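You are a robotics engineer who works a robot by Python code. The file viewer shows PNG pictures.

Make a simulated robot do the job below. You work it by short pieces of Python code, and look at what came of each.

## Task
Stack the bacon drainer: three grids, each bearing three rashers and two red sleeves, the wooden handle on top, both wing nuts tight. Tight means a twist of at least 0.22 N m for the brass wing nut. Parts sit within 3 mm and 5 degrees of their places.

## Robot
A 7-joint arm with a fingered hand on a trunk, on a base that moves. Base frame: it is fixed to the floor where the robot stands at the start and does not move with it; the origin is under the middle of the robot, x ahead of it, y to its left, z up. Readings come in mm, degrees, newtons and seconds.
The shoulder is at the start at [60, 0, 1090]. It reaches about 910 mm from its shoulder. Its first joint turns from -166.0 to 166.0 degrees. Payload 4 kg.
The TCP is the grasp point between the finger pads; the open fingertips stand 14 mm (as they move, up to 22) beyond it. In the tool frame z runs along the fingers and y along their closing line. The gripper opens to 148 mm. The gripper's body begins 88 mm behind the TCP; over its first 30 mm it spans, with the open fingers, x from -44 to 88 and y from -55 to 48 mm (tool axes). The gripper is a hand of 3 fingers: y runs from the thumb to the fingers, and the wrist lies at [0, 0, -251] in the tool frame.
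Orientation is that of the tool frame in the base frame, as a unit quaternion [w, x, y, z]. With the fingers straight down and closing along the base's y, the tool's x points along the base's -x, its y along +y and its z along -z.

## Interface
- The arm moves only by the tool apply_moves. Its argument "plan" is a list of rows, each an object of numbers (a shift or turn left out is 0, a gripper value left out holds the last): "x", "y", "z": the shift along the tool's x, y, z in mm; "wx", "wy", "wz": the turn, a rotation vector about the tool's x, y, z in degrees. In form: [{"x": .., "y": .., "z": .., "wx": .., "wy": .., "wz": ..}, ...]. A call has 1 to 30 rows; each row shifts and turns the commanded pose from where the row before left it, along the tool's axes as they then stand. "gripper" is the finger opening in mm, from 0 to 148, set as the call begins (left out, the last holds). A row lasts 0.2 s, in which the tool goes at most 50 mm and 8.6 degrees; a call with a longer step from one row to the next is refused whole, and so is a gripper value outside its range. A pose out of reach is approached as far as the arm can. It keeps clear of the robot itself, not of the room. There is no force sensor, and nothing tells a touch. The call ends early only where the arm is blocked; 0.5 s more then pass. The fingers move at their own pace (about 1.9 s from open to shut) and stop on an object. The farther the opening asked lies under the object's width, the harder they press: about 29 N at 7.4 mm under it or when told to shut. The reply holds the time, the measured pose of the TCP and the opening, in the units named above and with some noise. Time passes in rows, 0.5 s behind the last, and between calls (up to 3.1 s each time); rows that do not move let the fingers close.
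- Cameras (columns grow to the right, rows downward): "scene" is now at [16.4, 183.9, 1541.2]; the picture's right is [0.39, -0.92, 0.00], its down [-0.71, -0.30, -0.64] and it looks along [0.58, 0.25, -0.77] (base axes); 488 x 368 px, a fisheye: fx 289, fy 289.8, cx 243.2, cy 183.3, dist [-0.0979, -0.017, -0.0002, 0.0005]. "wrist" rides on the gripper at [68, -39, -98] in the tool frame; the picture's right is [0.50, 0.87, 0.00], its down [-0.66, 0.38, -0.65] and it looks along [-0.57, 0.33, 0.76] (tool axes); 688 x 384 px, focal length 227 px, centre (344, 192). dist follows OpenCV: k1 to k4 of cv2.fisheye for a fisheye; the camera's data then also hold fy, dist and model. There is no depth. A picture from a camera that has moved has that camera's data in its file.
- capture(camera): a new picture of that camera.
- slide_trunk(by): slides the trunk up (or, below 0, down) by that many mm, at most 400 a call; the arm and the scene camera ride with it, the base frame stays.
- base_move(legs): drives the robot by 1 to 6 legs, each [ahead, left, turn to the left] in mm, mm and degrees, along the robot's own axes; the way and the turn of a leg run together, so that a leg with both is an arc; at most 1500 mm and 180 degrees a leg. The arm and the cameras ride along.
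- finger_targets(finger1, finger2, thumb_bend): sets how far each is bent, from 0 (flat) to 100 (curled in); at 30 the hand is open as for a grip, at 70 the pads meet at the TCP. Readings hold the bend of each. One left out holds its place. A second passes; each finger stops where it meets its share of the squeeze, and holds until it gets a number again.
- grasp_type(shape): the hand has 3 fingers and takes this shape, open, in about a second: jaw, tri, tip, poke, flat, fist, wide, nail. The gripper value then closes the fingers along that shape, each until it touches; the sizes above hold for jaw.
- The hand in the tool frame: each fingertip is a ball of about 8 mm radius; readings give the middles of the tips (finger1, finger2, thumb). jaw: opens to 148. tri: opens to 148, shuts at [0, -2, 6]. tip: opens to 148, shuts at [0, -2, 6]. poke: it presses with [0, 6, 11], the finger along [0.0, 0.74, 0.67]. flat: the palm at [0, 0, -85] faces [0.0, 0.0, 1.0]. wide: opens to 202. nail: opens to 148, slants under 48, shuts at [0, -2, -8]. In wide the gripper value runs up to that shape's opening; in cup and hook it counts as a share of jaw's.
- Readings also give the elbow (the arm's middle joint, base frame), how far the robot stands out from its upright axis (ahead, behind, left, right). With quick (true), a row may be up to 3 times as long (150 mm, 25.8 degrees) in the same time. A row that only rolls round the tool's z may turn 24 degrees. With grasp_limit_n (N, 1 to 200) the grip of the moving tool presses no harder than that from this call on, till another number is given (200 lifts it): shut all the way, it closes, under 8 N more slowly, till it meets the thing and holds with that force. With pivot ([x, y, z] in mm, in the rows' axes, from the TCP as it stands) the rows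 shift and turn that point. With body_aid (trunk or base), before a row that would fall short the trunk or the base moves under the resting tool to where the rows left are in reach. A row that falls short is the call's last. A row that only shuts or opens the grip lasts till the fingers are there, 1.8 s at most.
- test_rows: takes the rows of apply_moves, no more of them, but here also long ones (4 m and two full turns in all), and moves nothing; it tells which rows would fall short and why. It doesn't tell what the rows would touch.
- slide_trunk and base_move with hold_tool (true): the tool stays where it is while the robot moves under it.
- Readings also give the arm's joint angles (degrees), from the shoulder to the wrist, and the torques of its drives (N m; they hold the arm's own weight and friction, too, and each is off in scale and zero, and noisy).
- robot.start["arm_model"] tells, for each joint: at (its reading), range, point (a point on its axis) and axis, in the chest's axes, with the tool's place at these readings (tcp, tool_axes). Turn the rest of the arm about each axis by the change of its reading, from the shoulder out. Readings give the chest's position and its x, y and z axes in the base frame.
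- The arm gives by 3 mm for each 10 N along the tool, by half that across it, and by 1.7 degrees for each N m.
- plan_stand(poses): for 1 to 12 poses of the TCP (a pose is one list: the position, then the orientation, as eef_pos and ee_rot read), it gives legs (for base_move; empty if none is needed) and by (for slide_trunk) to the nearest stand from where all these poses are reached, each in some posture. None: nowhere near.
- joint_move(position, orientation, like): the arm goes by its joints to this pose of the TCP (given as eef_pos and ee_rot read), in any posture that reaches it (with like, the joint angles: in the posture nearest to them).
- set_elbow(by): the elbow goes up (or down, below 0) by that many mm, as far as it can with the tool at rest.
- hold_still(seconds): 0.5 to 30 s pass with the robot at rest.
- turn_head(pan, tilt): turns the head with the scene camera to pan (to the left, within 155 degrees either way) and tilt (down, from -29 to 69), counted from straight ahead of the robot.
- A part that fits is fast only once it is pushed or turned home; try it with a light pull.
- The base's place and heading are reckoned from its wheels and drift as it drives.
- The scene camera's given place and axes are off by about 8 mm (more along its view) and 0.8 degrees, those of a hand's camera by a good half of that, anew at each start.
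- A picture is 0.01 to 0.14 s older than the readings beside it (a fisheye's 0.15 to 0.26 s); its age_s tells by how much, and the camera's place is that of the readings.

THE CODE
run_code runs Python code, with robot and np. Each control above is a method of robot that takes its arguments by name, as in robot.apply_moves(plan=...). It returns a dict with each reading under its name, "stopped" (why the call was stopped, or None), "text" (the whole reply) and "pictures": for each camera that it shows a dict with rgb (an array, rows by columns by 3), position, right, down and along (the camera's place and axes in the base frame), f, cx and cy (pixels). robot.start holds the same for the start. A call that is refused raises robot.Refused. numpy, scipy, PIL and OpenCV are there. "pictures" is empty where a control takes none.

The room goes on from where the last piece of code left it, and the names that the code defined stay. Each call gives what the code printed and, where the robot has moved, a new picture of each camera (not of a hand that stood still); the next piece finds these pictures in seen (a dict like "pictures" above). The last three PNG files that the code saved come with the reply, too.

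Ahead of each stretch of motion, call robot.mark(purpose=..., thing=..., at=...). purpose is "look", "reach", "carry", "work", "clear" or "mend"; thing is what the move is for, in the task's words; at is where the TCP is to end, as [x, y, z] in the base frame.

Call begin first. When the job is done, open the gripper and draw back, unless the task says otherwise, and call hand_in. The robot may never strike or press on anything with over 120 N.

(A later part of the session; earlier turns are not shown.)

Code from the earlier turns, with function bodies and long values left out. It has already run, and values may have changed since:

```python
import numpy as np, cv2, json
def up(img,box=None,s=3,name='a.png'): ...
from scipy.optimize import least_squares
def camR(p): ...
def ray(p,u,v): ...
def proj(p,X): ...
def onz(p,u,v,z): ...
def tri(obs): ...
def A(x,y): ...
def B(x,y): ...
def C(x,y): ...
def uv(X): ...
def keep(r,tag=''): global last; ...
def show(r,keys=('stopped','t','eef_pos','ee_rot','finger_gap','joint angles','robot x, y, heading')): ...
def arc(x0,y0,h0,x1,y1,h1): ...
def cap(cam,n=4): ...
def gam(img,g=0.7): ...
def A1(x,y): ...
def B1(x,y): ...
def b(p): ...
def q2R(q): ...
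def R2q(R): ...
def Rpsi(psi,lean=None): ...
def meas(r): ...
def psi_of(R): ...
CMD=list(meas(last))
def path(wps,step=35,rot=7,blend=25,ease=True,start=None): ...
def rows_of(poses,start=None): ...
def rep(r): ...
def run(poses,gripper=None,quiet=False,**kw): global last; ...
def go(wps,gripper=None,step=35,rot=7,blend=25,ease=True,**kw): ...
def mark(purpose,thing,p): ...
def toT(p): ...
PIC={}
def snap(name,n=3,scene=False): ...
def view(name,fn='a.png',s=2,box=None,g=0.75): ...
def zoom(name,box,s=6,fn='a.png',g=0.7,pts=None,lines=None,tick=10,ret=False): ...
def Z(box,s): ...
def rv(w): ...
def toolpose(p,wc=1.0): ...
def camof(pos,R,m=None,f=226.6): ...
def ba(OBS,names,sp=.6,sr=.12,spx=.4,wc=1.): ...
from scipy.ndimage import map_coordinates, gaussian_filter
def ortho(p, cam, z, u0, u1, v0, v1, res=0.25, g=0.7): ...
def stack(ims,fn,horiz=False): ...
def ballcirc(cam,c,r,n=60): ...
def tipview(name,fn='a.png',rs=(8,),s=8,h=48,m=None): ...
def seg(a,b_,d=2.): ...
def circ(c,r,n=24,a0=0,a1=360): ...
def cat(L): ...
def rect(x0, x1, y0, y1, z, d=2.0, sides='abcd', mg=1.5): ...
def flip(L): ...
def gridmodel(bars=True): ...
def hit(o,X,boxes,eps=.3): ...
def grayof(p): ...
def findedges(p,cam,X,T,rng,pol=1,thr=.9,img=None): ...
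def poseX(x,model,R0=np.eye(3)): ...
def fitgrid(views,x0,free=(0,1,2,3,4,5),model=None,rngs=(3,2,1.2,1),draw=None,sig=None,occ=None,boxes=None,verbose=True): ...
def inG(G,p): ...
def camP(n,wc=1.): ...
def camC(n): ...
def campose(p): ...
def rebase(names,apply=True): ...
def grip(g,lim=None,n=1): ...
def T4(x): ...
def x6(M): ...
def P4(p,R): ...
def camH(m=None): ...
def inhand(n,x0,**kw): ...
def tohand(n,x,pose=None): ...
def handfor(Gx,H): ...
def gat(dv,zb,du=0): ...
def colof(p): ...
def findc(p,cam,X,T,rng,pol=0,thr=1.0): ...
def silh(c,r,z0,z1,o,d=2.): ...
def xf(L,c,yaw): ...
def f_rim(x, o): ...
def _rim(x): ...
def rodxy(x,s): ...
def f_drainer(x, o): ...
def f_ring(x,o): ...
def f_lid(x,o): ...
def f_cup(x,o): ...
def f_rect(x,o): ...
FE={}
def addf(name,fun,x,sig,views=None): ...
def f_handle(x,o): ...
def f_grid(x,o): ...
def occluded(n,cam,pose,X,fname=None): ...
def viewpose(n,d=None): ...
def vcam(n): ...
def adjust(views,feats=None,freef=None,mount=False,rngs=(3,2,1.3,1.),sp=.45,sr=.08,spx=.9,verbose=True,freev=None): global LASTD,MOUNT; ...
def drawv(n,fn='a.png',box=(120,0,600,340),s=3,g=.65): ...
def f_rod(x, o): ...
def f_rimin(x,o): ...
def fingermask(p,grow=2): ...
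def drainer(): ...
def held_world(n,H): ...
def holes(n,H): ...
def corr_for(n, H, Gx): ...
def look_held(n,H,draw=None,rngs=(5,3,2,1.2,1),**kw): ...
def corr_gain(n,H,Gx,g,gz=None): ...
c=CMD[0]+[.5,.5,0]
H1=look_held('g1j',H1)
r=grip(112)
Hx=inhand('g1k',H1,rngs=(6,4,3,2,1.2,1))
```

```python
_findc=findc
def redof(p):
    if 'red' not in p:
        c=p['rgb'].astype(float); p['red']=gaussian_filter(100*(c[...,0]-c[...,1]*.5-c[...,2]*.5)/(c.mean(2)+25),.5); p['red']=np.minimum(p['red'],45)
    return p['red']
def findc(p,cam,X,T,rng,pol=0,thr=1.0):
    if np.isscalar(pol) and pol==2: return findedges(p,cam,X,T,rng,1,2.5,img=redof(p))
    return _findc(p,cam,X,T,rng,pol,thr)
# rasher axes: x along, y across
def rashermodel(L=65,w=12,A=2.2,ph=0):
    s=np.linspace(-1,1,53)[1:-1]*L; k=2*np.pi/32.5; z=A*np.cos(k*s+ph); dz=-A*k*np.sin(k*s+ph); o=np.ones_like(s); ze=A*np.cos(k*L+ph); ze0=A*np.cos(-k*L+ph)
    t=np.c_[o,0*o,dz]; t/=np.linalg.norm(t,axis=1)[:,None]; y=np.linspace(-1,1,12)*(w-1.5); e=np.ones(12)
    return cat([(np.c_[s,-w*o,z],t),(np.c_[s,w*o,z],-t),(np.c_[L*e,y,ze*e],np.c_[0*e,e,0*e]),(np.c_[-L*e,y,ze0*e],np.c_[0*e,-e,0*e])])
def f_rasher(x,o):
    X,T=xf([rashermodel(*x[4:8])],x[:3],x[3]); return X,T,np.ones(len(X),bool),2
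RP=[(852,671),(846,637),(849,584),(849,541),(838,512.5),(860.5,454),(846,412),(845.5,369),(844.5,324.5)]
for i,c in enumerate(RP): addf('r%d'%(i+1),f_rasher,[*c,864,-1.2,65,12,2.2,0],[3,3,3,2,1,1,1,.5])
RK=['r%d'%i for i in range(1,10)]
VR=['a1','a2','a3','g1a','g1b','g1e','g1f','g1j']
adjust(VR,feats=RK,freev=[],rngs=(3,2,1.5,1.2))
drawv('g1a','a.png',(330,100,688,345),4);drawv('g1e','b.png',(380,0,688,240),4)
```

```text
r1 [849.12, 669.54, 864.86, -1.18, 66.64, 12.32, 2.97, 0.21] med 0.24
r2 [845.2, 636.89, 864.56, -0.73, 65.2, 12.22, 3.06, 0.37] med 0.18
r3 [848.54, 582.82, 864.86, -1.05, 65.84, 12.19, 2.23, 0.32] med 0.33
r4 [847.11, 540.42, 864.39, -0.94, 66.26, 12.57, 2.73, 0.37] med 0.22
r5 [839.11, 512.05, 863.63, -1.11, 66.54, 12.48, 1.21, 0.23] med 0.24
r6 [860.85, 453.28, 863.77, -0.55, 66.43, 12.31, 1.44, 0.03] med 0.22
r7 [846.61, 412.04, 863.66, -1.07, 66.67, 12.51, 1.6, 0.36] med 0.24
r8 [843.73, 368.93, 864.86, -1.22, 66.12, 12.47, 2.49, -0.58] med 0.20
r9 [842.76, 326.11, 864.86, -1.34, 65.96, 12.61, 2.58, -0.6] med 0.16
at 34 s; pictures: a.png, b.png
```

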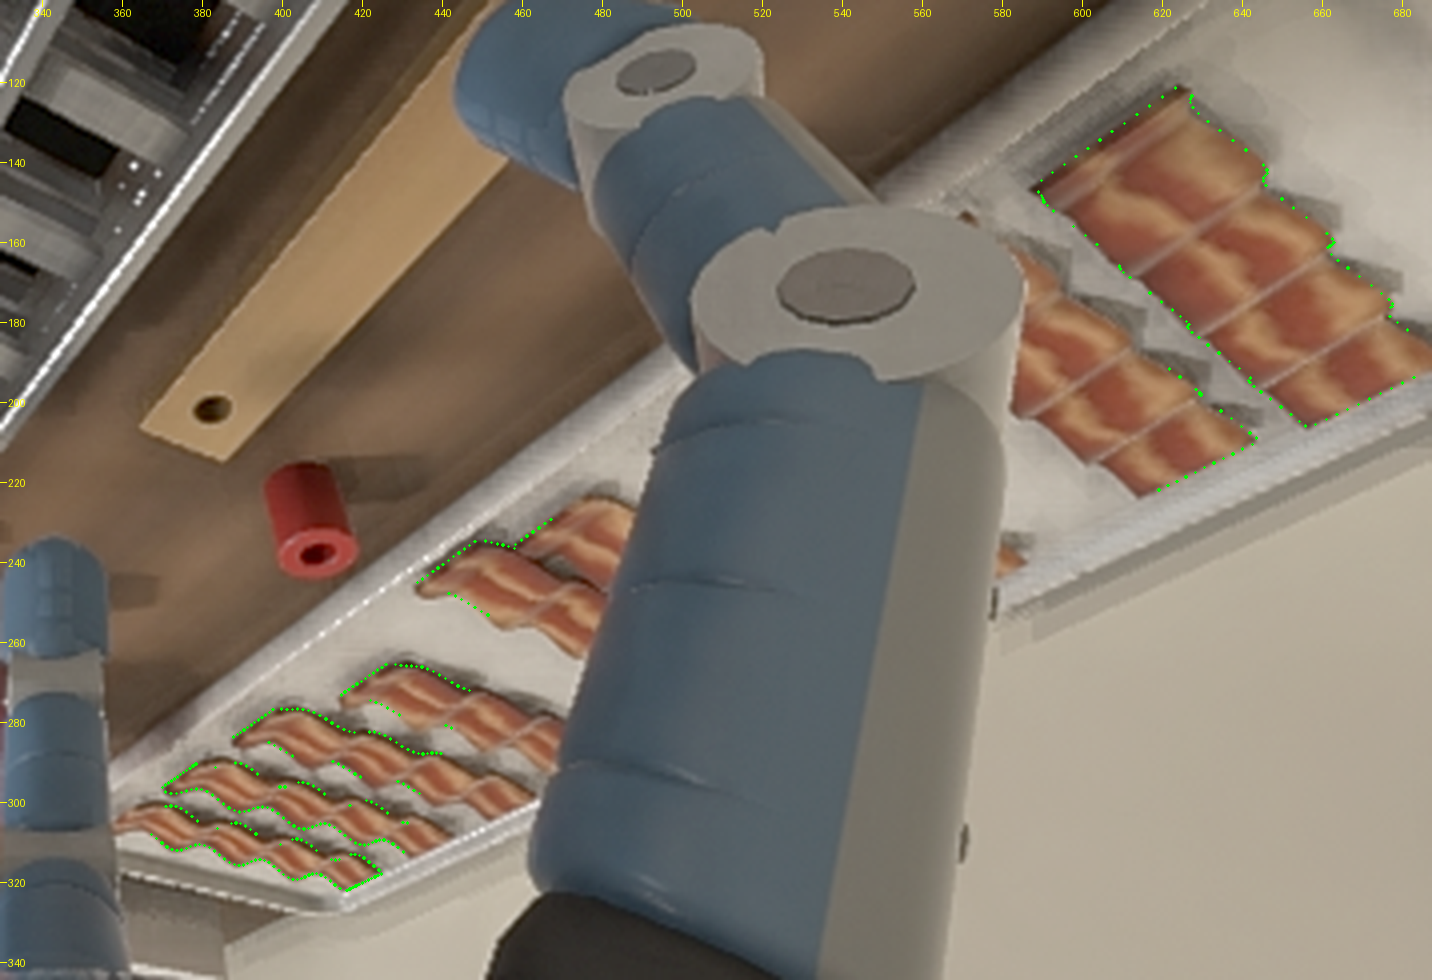

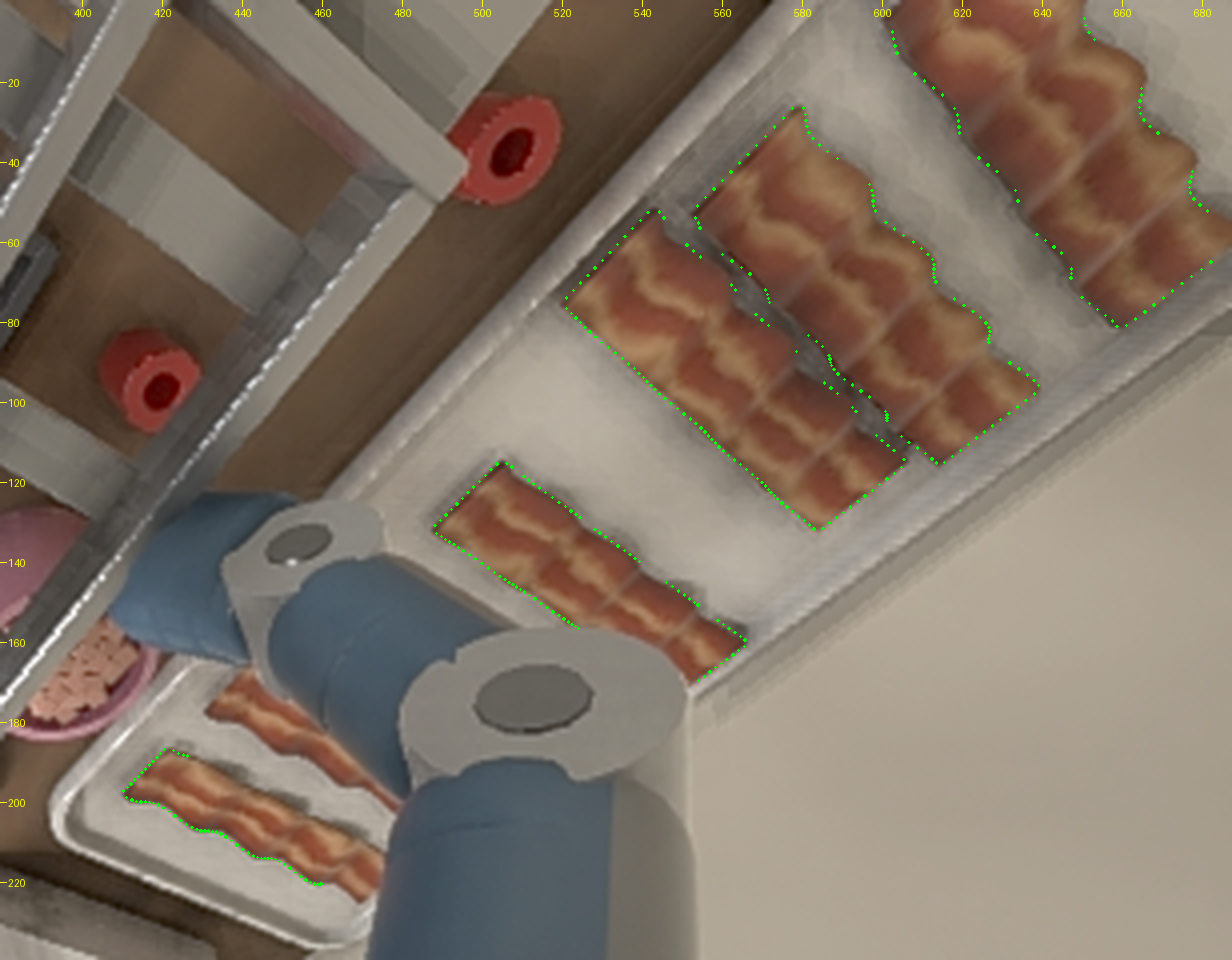

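```python
def localize(n,feats=None,draw=None,rngs=(3,2,1.3,1),**kw):
    adjust([n],feats=feats,freef=[],rngs=rngs,**kw)
    if draw: drawv(n,draw)
G1=np.array([578.2,337.8,875.9,0,0,-1.35])
def rpose(k,dy,z,dx=0):
    x=FE[k]['x']; return np.r_[(x[:3]+rv([0,0,x[3]])@[dx,dy,0])[:2],z],90+x[3]
r=go([(CMD[0]+[0,0,24],None)],step=14)
p,ps_=rpose('r9',5.9,902)
w=[((650,328,950),15),((790,332,945),75),(p+[0,0,15],ps_),(p,ps_)]
print(robot.test_rows(plan=rows_of(path(w,rot=8.3)))['text'])
mark('reach','rasher',rpose('r9',5.9,874)[0])
r=go(w,gripper=46,rot=8.3); print(r['fingertips']); snap('r9a',3)
localize('r9a',draw='a.png'); tipview('r9a','b.png',(8,),6)
```

```text
t 34.7 stop None pos [612.2 322.9 915. ] err [ 0.1 -0.4  0.4] psi -1.2 rerr [0.23, -0.07, 0.13] gap 110.7 q [-7.4, 20.4, -29.5, 124.0, 20.5, 39.9, -35.6]
every row is in reach
fingertips at the last pose, as now bent (base frame): [[581.0, 647.0, 897.0], [684.0, 687.0, 897.0], [668.0, 578.0, 897.0]]
t 37.9 stop None pos [842.7 331.5 901.1] err [-0.2 -0.5 -0.9] psi 88.7 rerr [-0.22, 0.05, 0.04] gap 45.5 q [4.7, 52.0, -8.2, 65.6, 7.1, 62.8, -101.9]
[[26.8, 15.2, 5.3], [-27.0, 15.0, 6.1], [-0.1, -30.8, 6.0]]
r9a [-0.34, 0.74, -0.18, -0.01, -0.05, -0.05] sd [0.14, 0.07, 0.12] vs cmd [-0.3  0.3 -0.4] [-0.13, 0.03, -0.07] n 302
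at 38 s; pictures: scene, wrist, a.png, b.png
```

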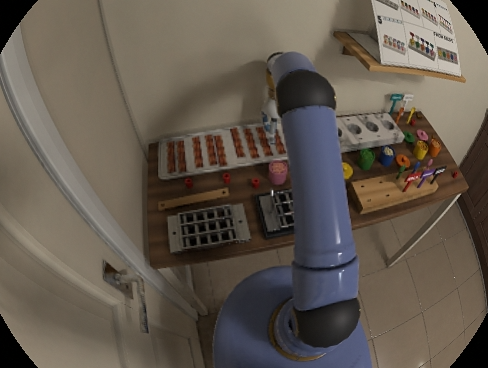

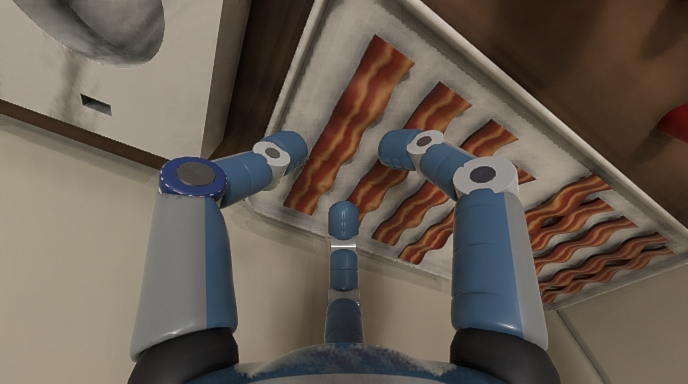

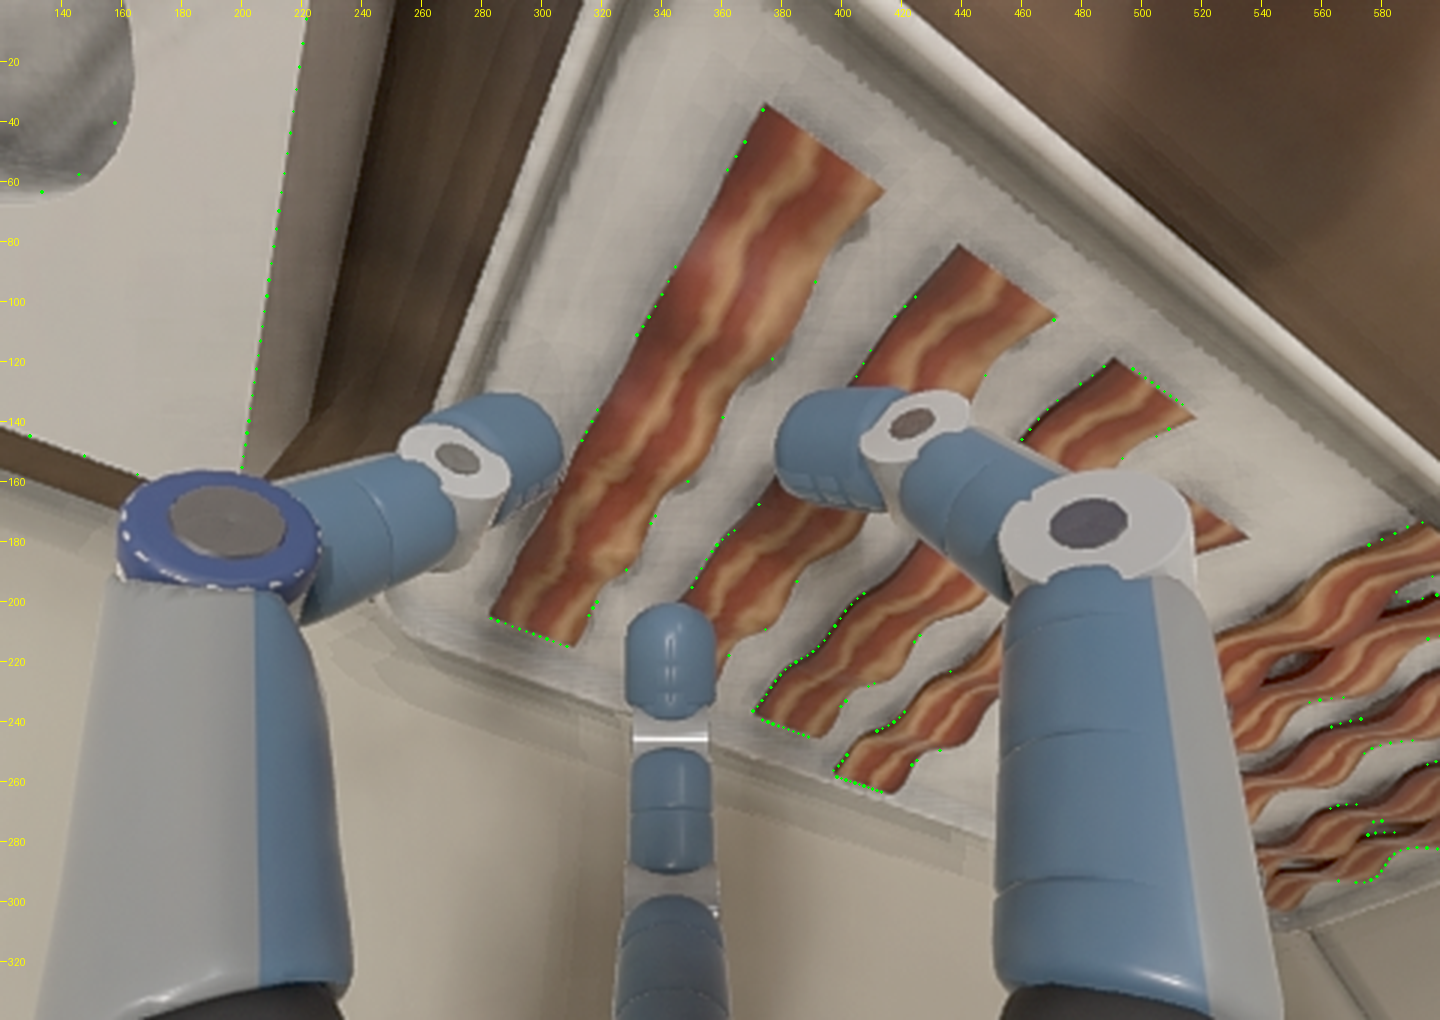

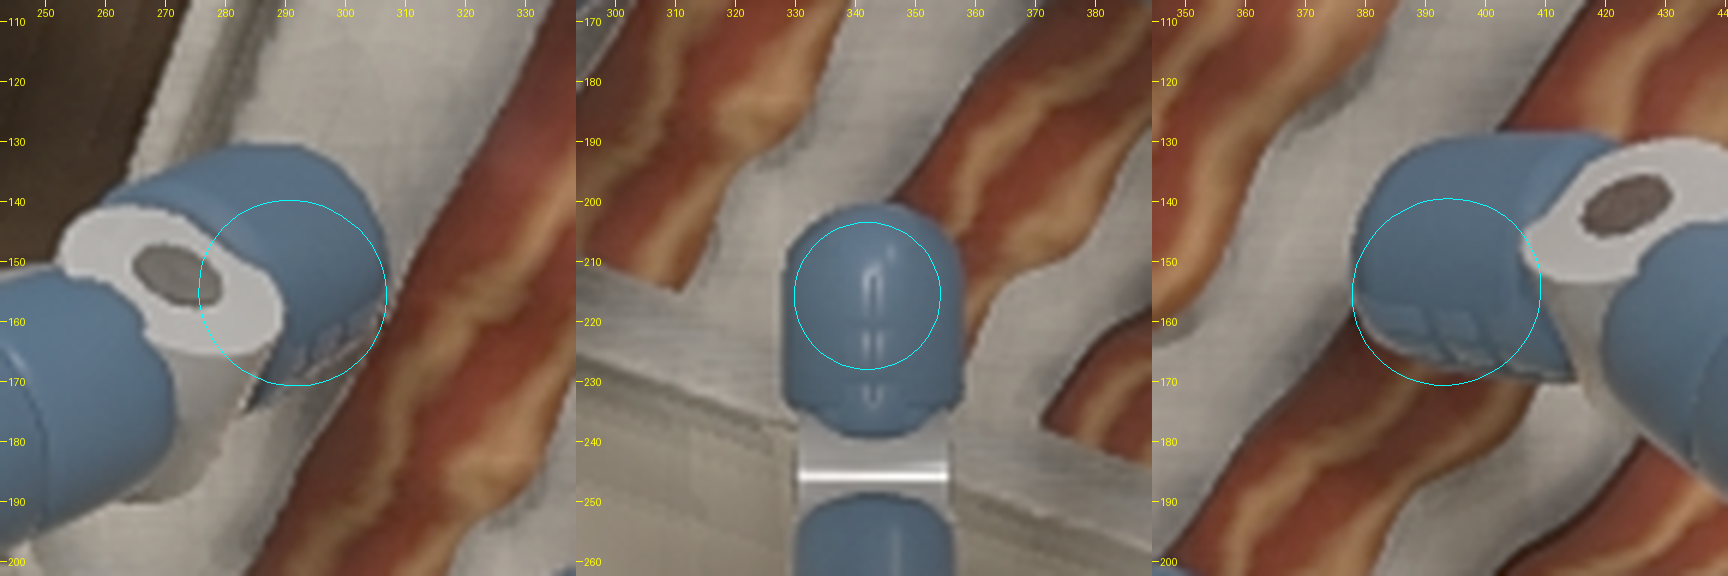

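```python
def rashermodel(L=65,w=12,A=2.6,ph=0,tw=0,k=2*np.pi/32.5):
    s=np.linspace(-1,1,53)[1:-1]*L; o=np.ones_like(s); y=np.linspace(-1,1,12)*(w-1.5); e=np.ones(12)
    zf=lambda s,y:A*np.cos(k*s+ph+tw*y/12); out=[]
    for sg in (-1,1):
        t=np.c_[o,0*o,(zf(s+.01,sg*w)-zf(s,sg*w))/.01]; t/=np.linalg.norm(t,axis=1)[:,None]; out.append((np.c_[s,sg*w*o,zf(s,sg*w)],-sg*t))
    return cat(out+[(np.c_[L*e,y,zf(L,y)],np.c_[0*e,e,0*e]),(np.c_[-L*e,y,zf(-L,y)],np.c_[0*e,-e,0*e])])
def f_rasher(x,o):
    X,T=xf([rashermodel(*x[4:10])],x[:3],x[3]); return X,T,np.ones(len(X),bool),2
for k in RK:
    x=FE[k]['x']; addf(k,f_rasher,[x[0],x[1],864.5,-1.1,65.5,12.2,2.6,0,0,2*np.pi/32.5],[3,3,1,1,.7,.4,.5,.7,.7,.006])
adjust(VR+['r9a'],feats=RK,freev=[],rngs=(4,3,2,1.5))
drawv('r9a','a.png',(250,10,688,330),3)
stack([ortho(PIC['r9a'],vcam('r9a'),864.5,750,945,270,480,.2)],'b.png')
```

```text
r1 [849.25, 669.51, 864.92, -1.16, 66.57, 12.37, 2.75, 0.37, -0.14, 0.19] med 0.30
r2 [846.32, 636.81, 863.68, -0.85, 66.27, 12.45, 2.79, 0.04, 0.36, 0.19] med 0.28
r3 [848.99, 582.86, 865.24, -1.15, 65.03, 12.53, 2.83, 0.57, 0.09, 0.19] med 0.24
r4 [848.77, 540.56, 864.15, -1.1, 65.73, 12.64, 2.08, 0.74, -0.07, 0.19] med 0.33
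r5 [838.0, 512.02, 863.99, -0.97, 66.18, 12.51, 1.9, -0.11, 0.49, 0.19] med 0.34
r6 [858.65, 453.15, 864.63, -0.6, 66.05, 12.36, 2.62, -0.22, 0.69, 0.19] med 0.27
r7 [846.31, 412.04, 863.8, -1.03, 66.27, 12.61, 1.63, 0.13, 0.36, 0.2] med 0.28
r8 [845.45, 368.9, 864.12, -1.19, 66.38, 12.58, 1.98, 0.2, 0.63, 0.19] med 0.35
r9 [843.56, 326.1, 864.47, -1.11, 65.46, 12.6, 2.48, 0.06, 0.6, 0.19] med 0.30
at 38 s; pictures: a.png, b.png
```

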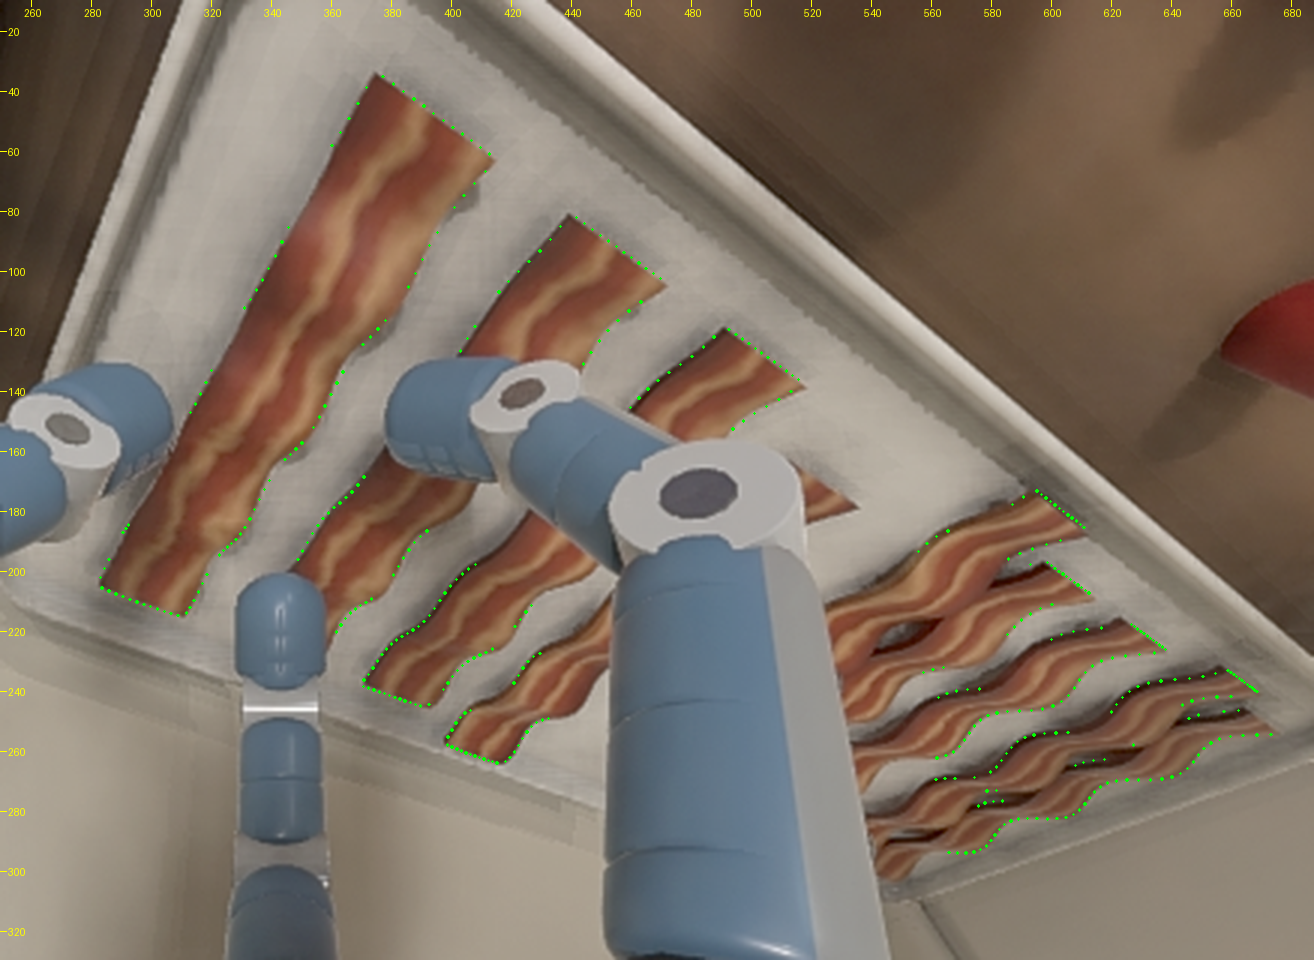

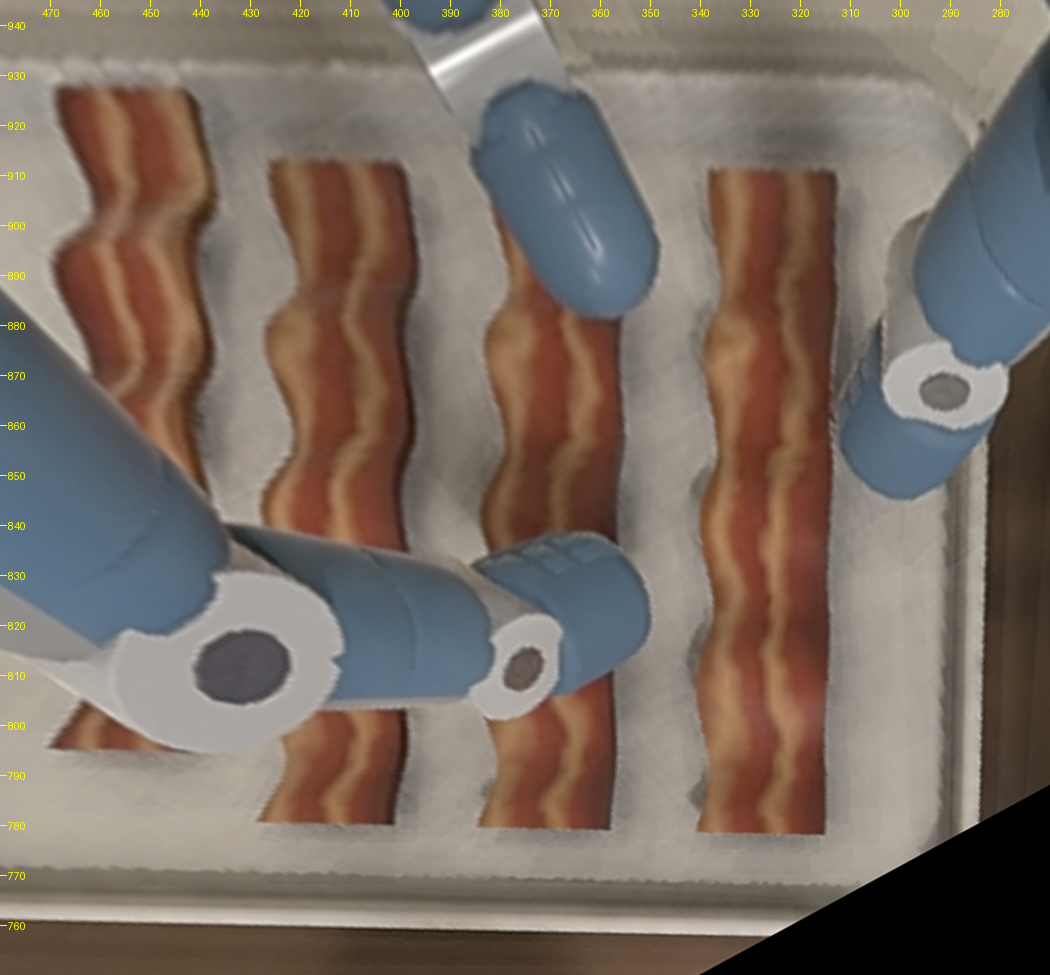

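```python
p,ps_=rpose('r9',5.9,874.5)
r=go([(p,ps_)],step=10); print(r['fingertips'],r['joint torques']); snap('r9b',3)
localize('r9b'); zoom('r9b',(230,60,520,280),5,'a.png')
```

```text
t 39.1 stop None pos [844.9 331.6 878.1] err [ 1.3 -0.4  3.6] psi 89.1 rerr [0.06, -0.25, 0.17] gap 46.5 q [5.1, 54.0, -7.5, 66.3, 7.1, 60.0, -102.4]
[[25.9, 14.9, 6.0], [-27.0, 15.0, 6.1], [-0.1, -30.8, 6.0]] [0.48, -13.22, -0.16, -3.05, -0.14, -0.04, -0.03]
r9b [-0.72, 0.26, 0.9, 0.0, 0.01, -0.07] sd [0.07, 0.06, 0.09] vs cmd [-0.1 -0.3  3.8] [0.04, -0.16, 0.07] n 365
at 39 s; pictures: scene, wrist, a.png
```

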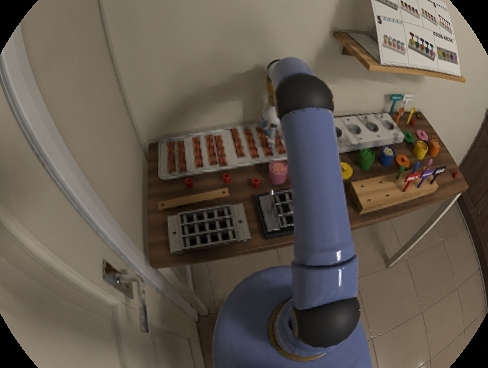

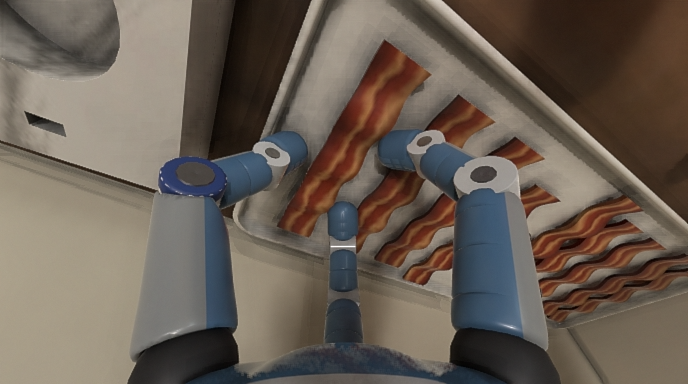

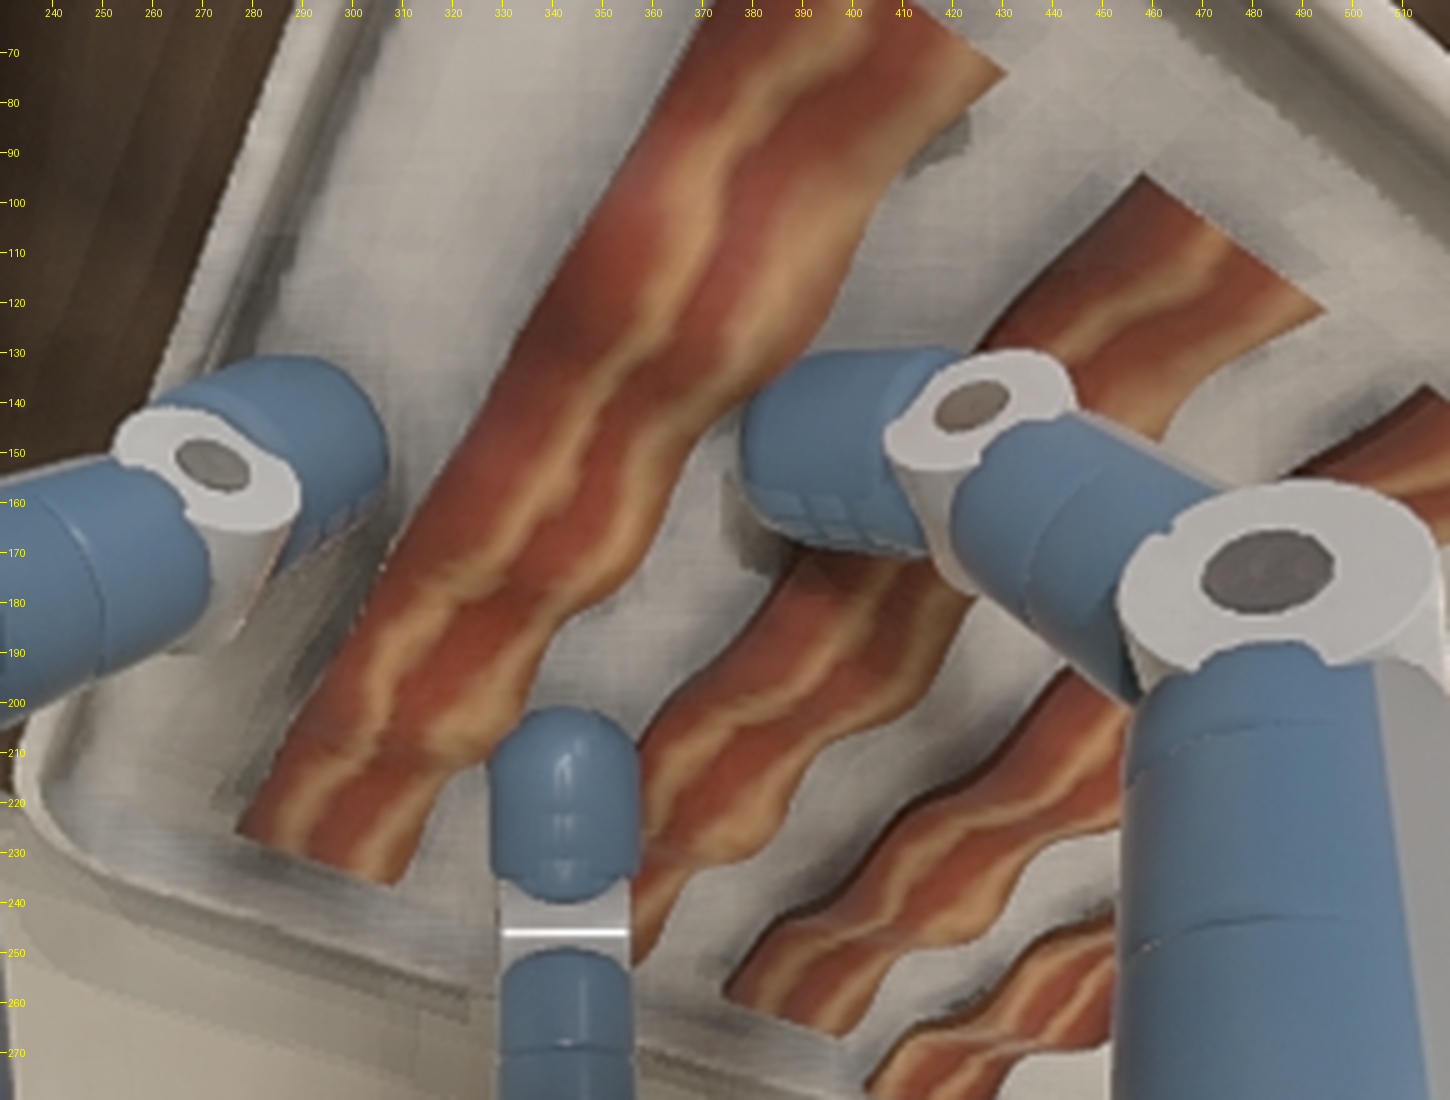

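```python
def fitr(k,n,free=(0,1,3),rngs=(5,4,3,2,1.5),x=None,store=False):
    f=FE[k]; keep_=dict(f); f['x']=(f['x'] if x is None else x).copy(); f['x0']=f['x'].copy(); sg=np.full(len(f['x']),1e-3); sg[list(free)]=5; f['sig']=sg
    adjust([n] if isinstance(n,str) else n,feats=[k],freev=[],rngs=rngs,verbose=False); out=f['x'].copy(); FE[k]=keep_
    if store: FE[k]['x']=out
    return out
for k in ('r9','r8','r7'): print(k,fitr(k,'r9a')[:4].round(2).tolist(),fitr(k,'r9b')[:4].round(2).tolist())
im=stack([ortho(PIC[n],vcam(n),861,790,900,280,390,.15,g=.9) for n in ('r9a','r9b')],'a.png',True)
```

```text
r9 [843.61, 326.37, 864.47, -0.95] [843.62, 326.29, 864.47, -1.01]
r8 [845.56, 369.05, 864.12, -1.18] [845.54, 368.8, 864.12, -1.09]
r7 [846.38, 411.95, 863.8, -0.98] [846.32, 411.65, 863.8, -0.93]
at 39 s; pictures: a.png
```

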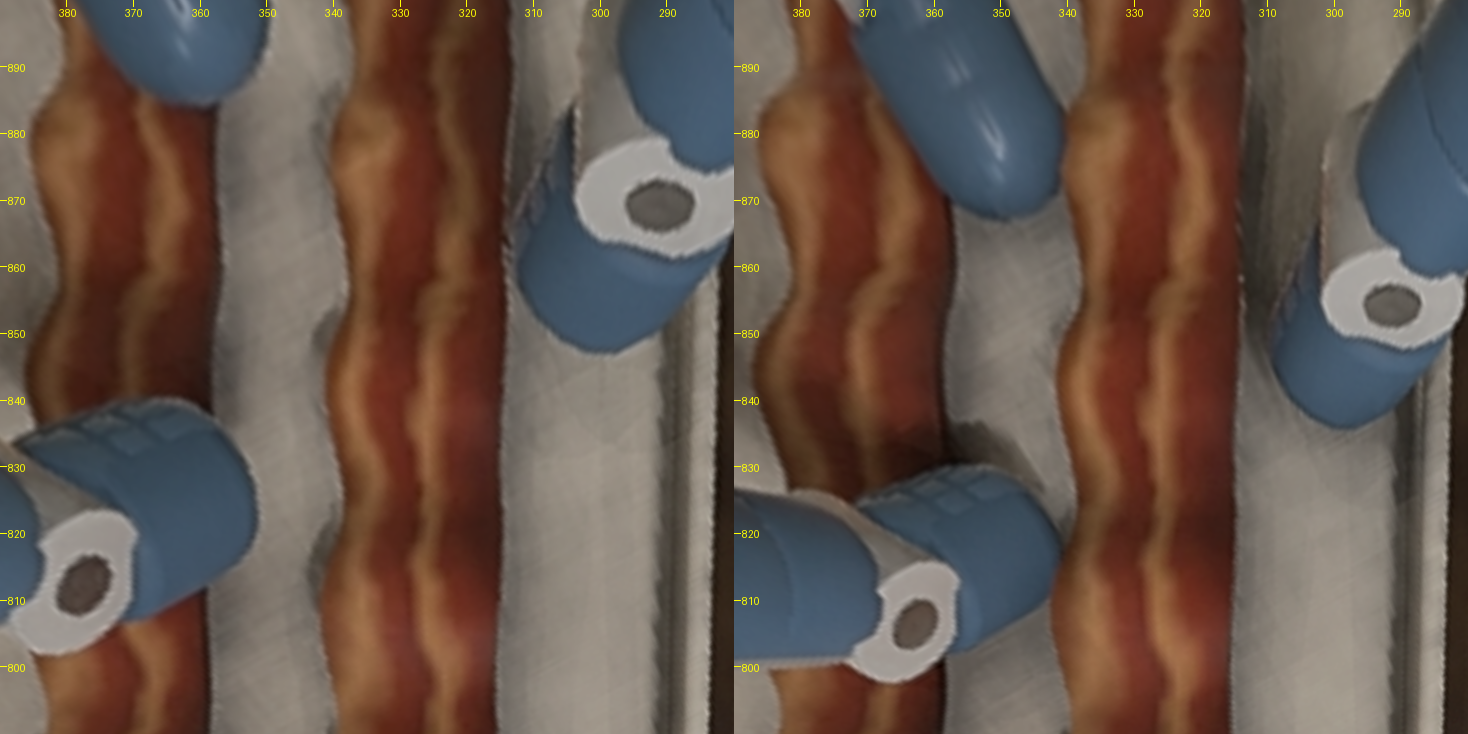

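```python
r=run([(CMD[0]+[0,-.5,3],CMD[1])]*1)
r=grip(0,6); print(r['joint torques']); snap('r9c',3); localize('r9c',feats=[k for k in FE if k!='r9'])
print(fitr('r9','r9c',(0,1,2,3),rngs=(8,6,4,3,2,1.5))[:4].round(2).tolist())
zoom('r9c',(230,20,520,280),4,'a.png')
```

```text
t 39.7 stop None pos [844.6 331.1 878.8] err [ 1.  -0.4  1.3] psi 89.1 rerr [0.09, -0.14, 0.17] gap 45.9 q [5.2, 53.9, -7.5, 66.2, 7.1, 60.2, -102.5]
t 40.6 stop None pos [844.6 331.4 879. ] err [ 1.  -0.1  1.5] psi 89.1 rerr [-0.05, -0.22, 0.17] gap 34.1 q [5.2, 53.9, -7.5, 66.3, 7.0, 60.2, -102.5]
tips [[21.1, 11.6, 6.6], [-20.7, 12.1, 6.3], [-0.6, -26.7, 5.9]] [61.0, 61.0, 60.0]
[1.19, -16.02, -0.83, -4.41, -0.17, -0.04, -0.02]
r9c [-1.02, 0.24, 0.27, 0.03, 0.03, 0.03] sd [0.1, 0.07, 0.1] vs cmd [-0.3 -0.3  1.5] [-0.02, -0.1, 0.18] n 308
[844.0, 324.21, 864.64, -0.54]
at 41 s; pictures: scene, wrist, a.png
```

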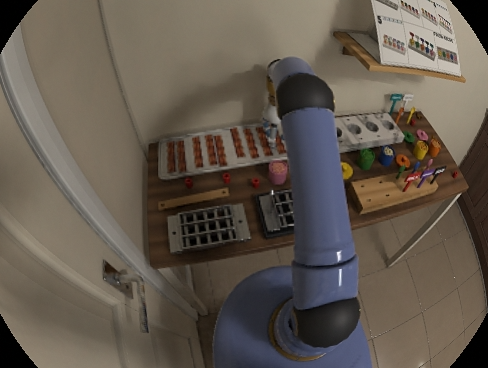

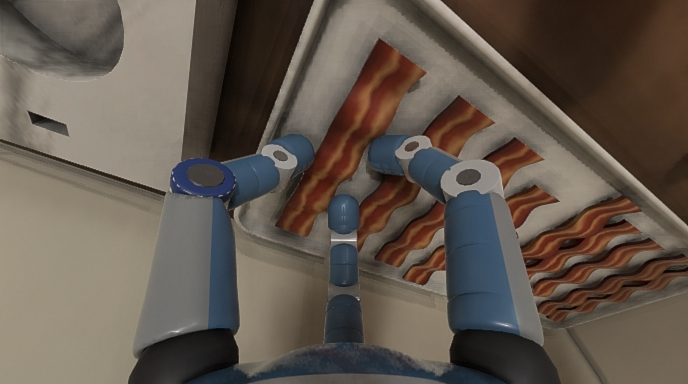

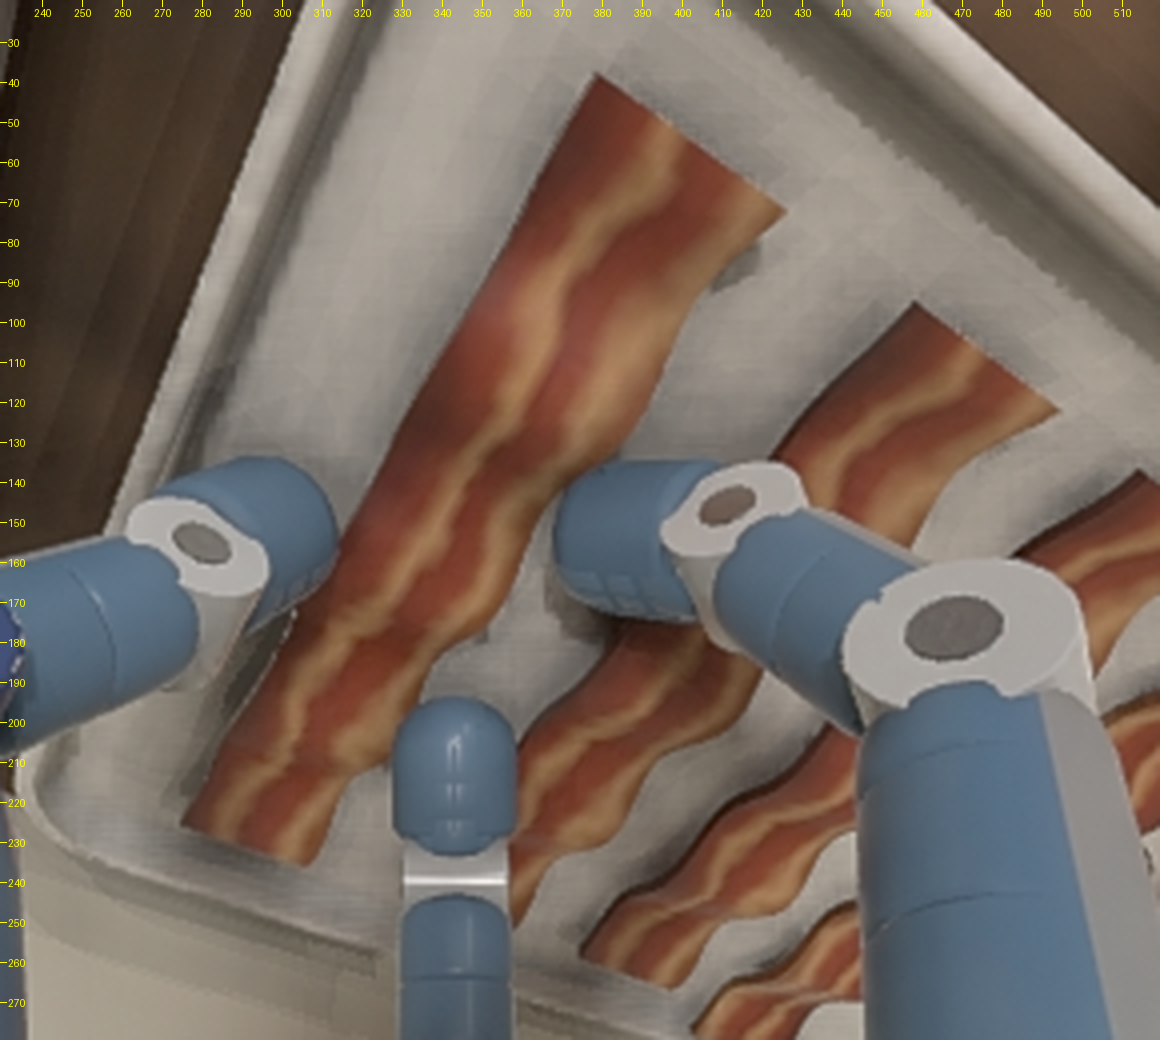

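```python
def held_rasher(n,k,x0,draw=None,rngs=(8,6,4,3,2,1.5),free=(0,1,2,3,4,5)):
    model=rashermodel(*FE[k]['x'][4:10]); p=PIC[n]; cam=camH(); x=np.array(x0,float); x0=x.copy(); free=list(free); sig=np.array([4,4,2,3,2,4.])
    for rng in rngs:
        X,T=poseX(x,model); ok,e,nn,mx=findedges(p,cam,X,T,rng,1,2.5,img=redof(p)); e=e[ok];nn=nn[ok]
        def res(y):
            xx=x.copy();xx[free]=y; return np.r_[((proj(cam,poseX(xx,model)[0][ok])-e)*nn).sum(1),((xx-x0)/sig)[free]]
        s=least_squares(res,x[free],loss='cauchy',f_scale=max(.6,rng*.3)); x[free]=s.x
    print('rasher in hand',np.round(x,2).tolist(),'n',ok.sum(),'med %.2f'%np.median(abs(s.fun)))
    if draw: zoom(n,(230,10,470,270),4,draw,pts=proj(cam,poseX(x,model)[0][ok]))
    return x
Hr=held_rasher('r9c','r9',[-7.3,0,-14.4,0,0,-90])
mark('carry','rasher',(619,338,902))
r=go([(CMD[0]+[0,0,32],None)],step=8,ease=False); print(r['fingertips'],r['joint torques']); snap('r9d',3)
Hr=held_rasher('r9d','r9',Hr,'a.png')
```

```text
rasher in hand [-6.87, -0.77, -14.63, 0.59, -0.77, -89.65] n 76 med 0.31
t 41.9 stop None pos [844.3 330.8 910.4] err [ 0.6 -0.7  0.9] psi 89.2 rerr [-0.05, -0.22, 0.28] gap 16.9 q [5.2, 51.3, -7.5, 65.1, 6.5, 63.8, -102.2]
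[[7.7, 5.2, 7.1], [-6.8, 5.2, 7.5], [-0.2, -29.0, 6.6]] [0.44, -17.93, -0.66, -6.6, -0.01, 0.08, 0.01]
rasher in hand [-11.19, -0.63, -19.88, -11.06, 11.2, -88.39] n 76 med 0.32
at 42 s; pictures: scene, wrist, a.png
```

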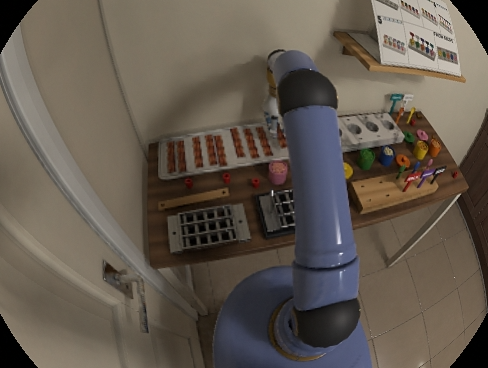

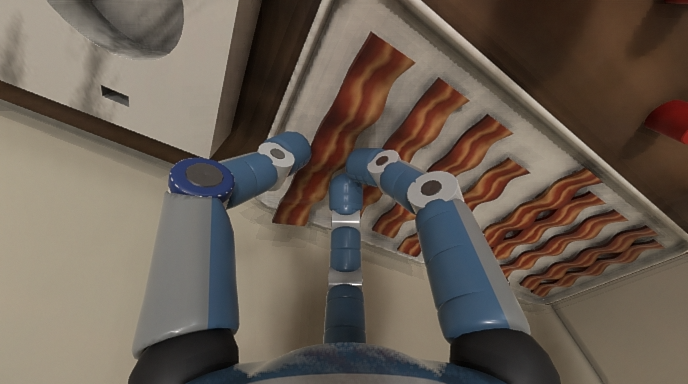

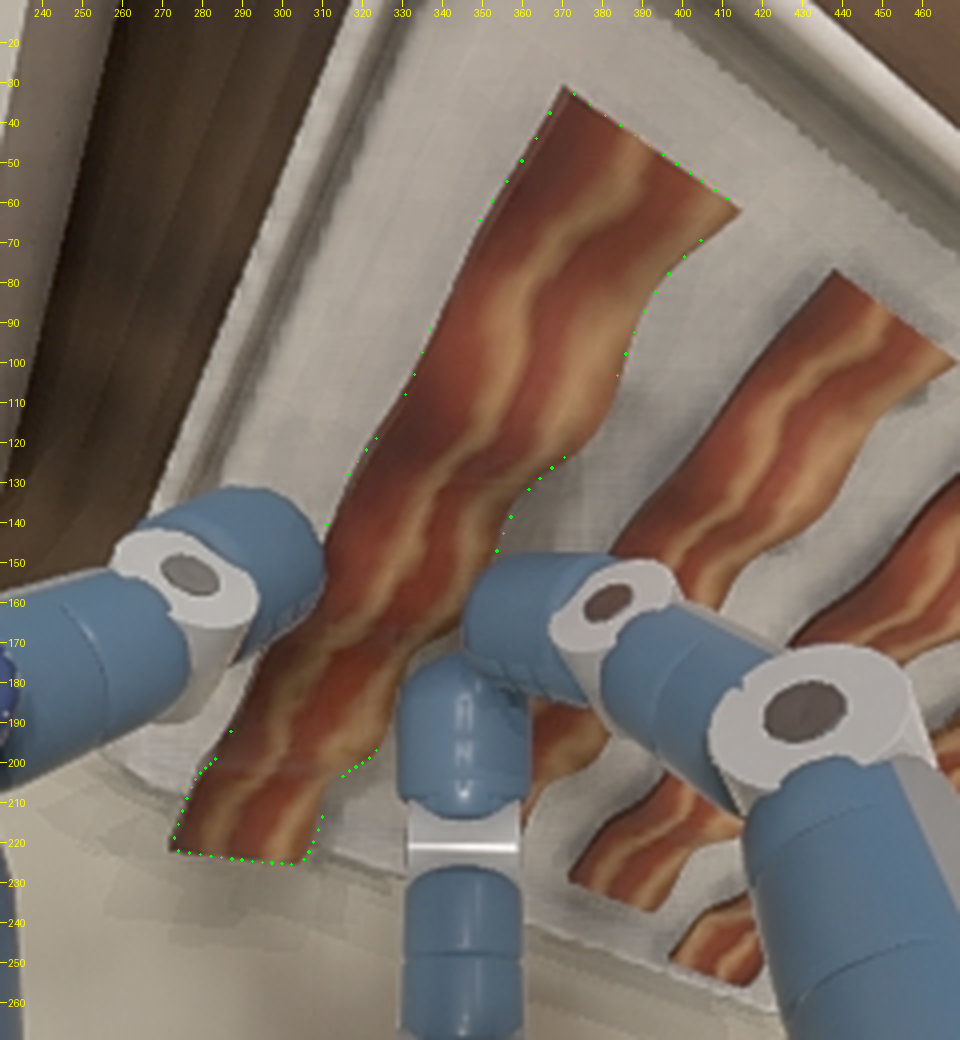

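```python
r=go([((835,332,925),85),((805,334,945),68)],step=20,rot=6); print(r['fingertips']); snap('r9e',3)
Hr=held_rasher('r9e','r9',Hr,'a.png')
def show_r(H):
    R=rv(H[3:]); ax=R[:,0]; print('yaw %.1f pitch %.1f roll %.1f'%(np.degrees(np.arctan2(ax[1],ax[0])),np.degrees(np.arcsin(ax[2])),np.degrees(np.arcsin(R[2,1]))))
show_r(Hr)
```

```text
t 43.4 stop None pos [805.4 333.4 947. ] err [ 0.4 -0.6  2. ] psi 68.1 rerr [0.04, 0.11, 0.06] gap 18.1 q [0.9, 42.4, -14.2, 76.3, 10.7, 62.7, -84.9]
[[6.4, 5.3, 6.5], [-4.3, 5.8, 5.6], [-0.2, -29.0, 6.6]]
rasher in hand [-11.45, 0.15, -19.33, -12.18, 11.81, -89.12] n 72 med 0.40
yaw -89.7 pitch 0.2 roll -15.3
at 43 s; pictures: scene, wrist, a.png
```

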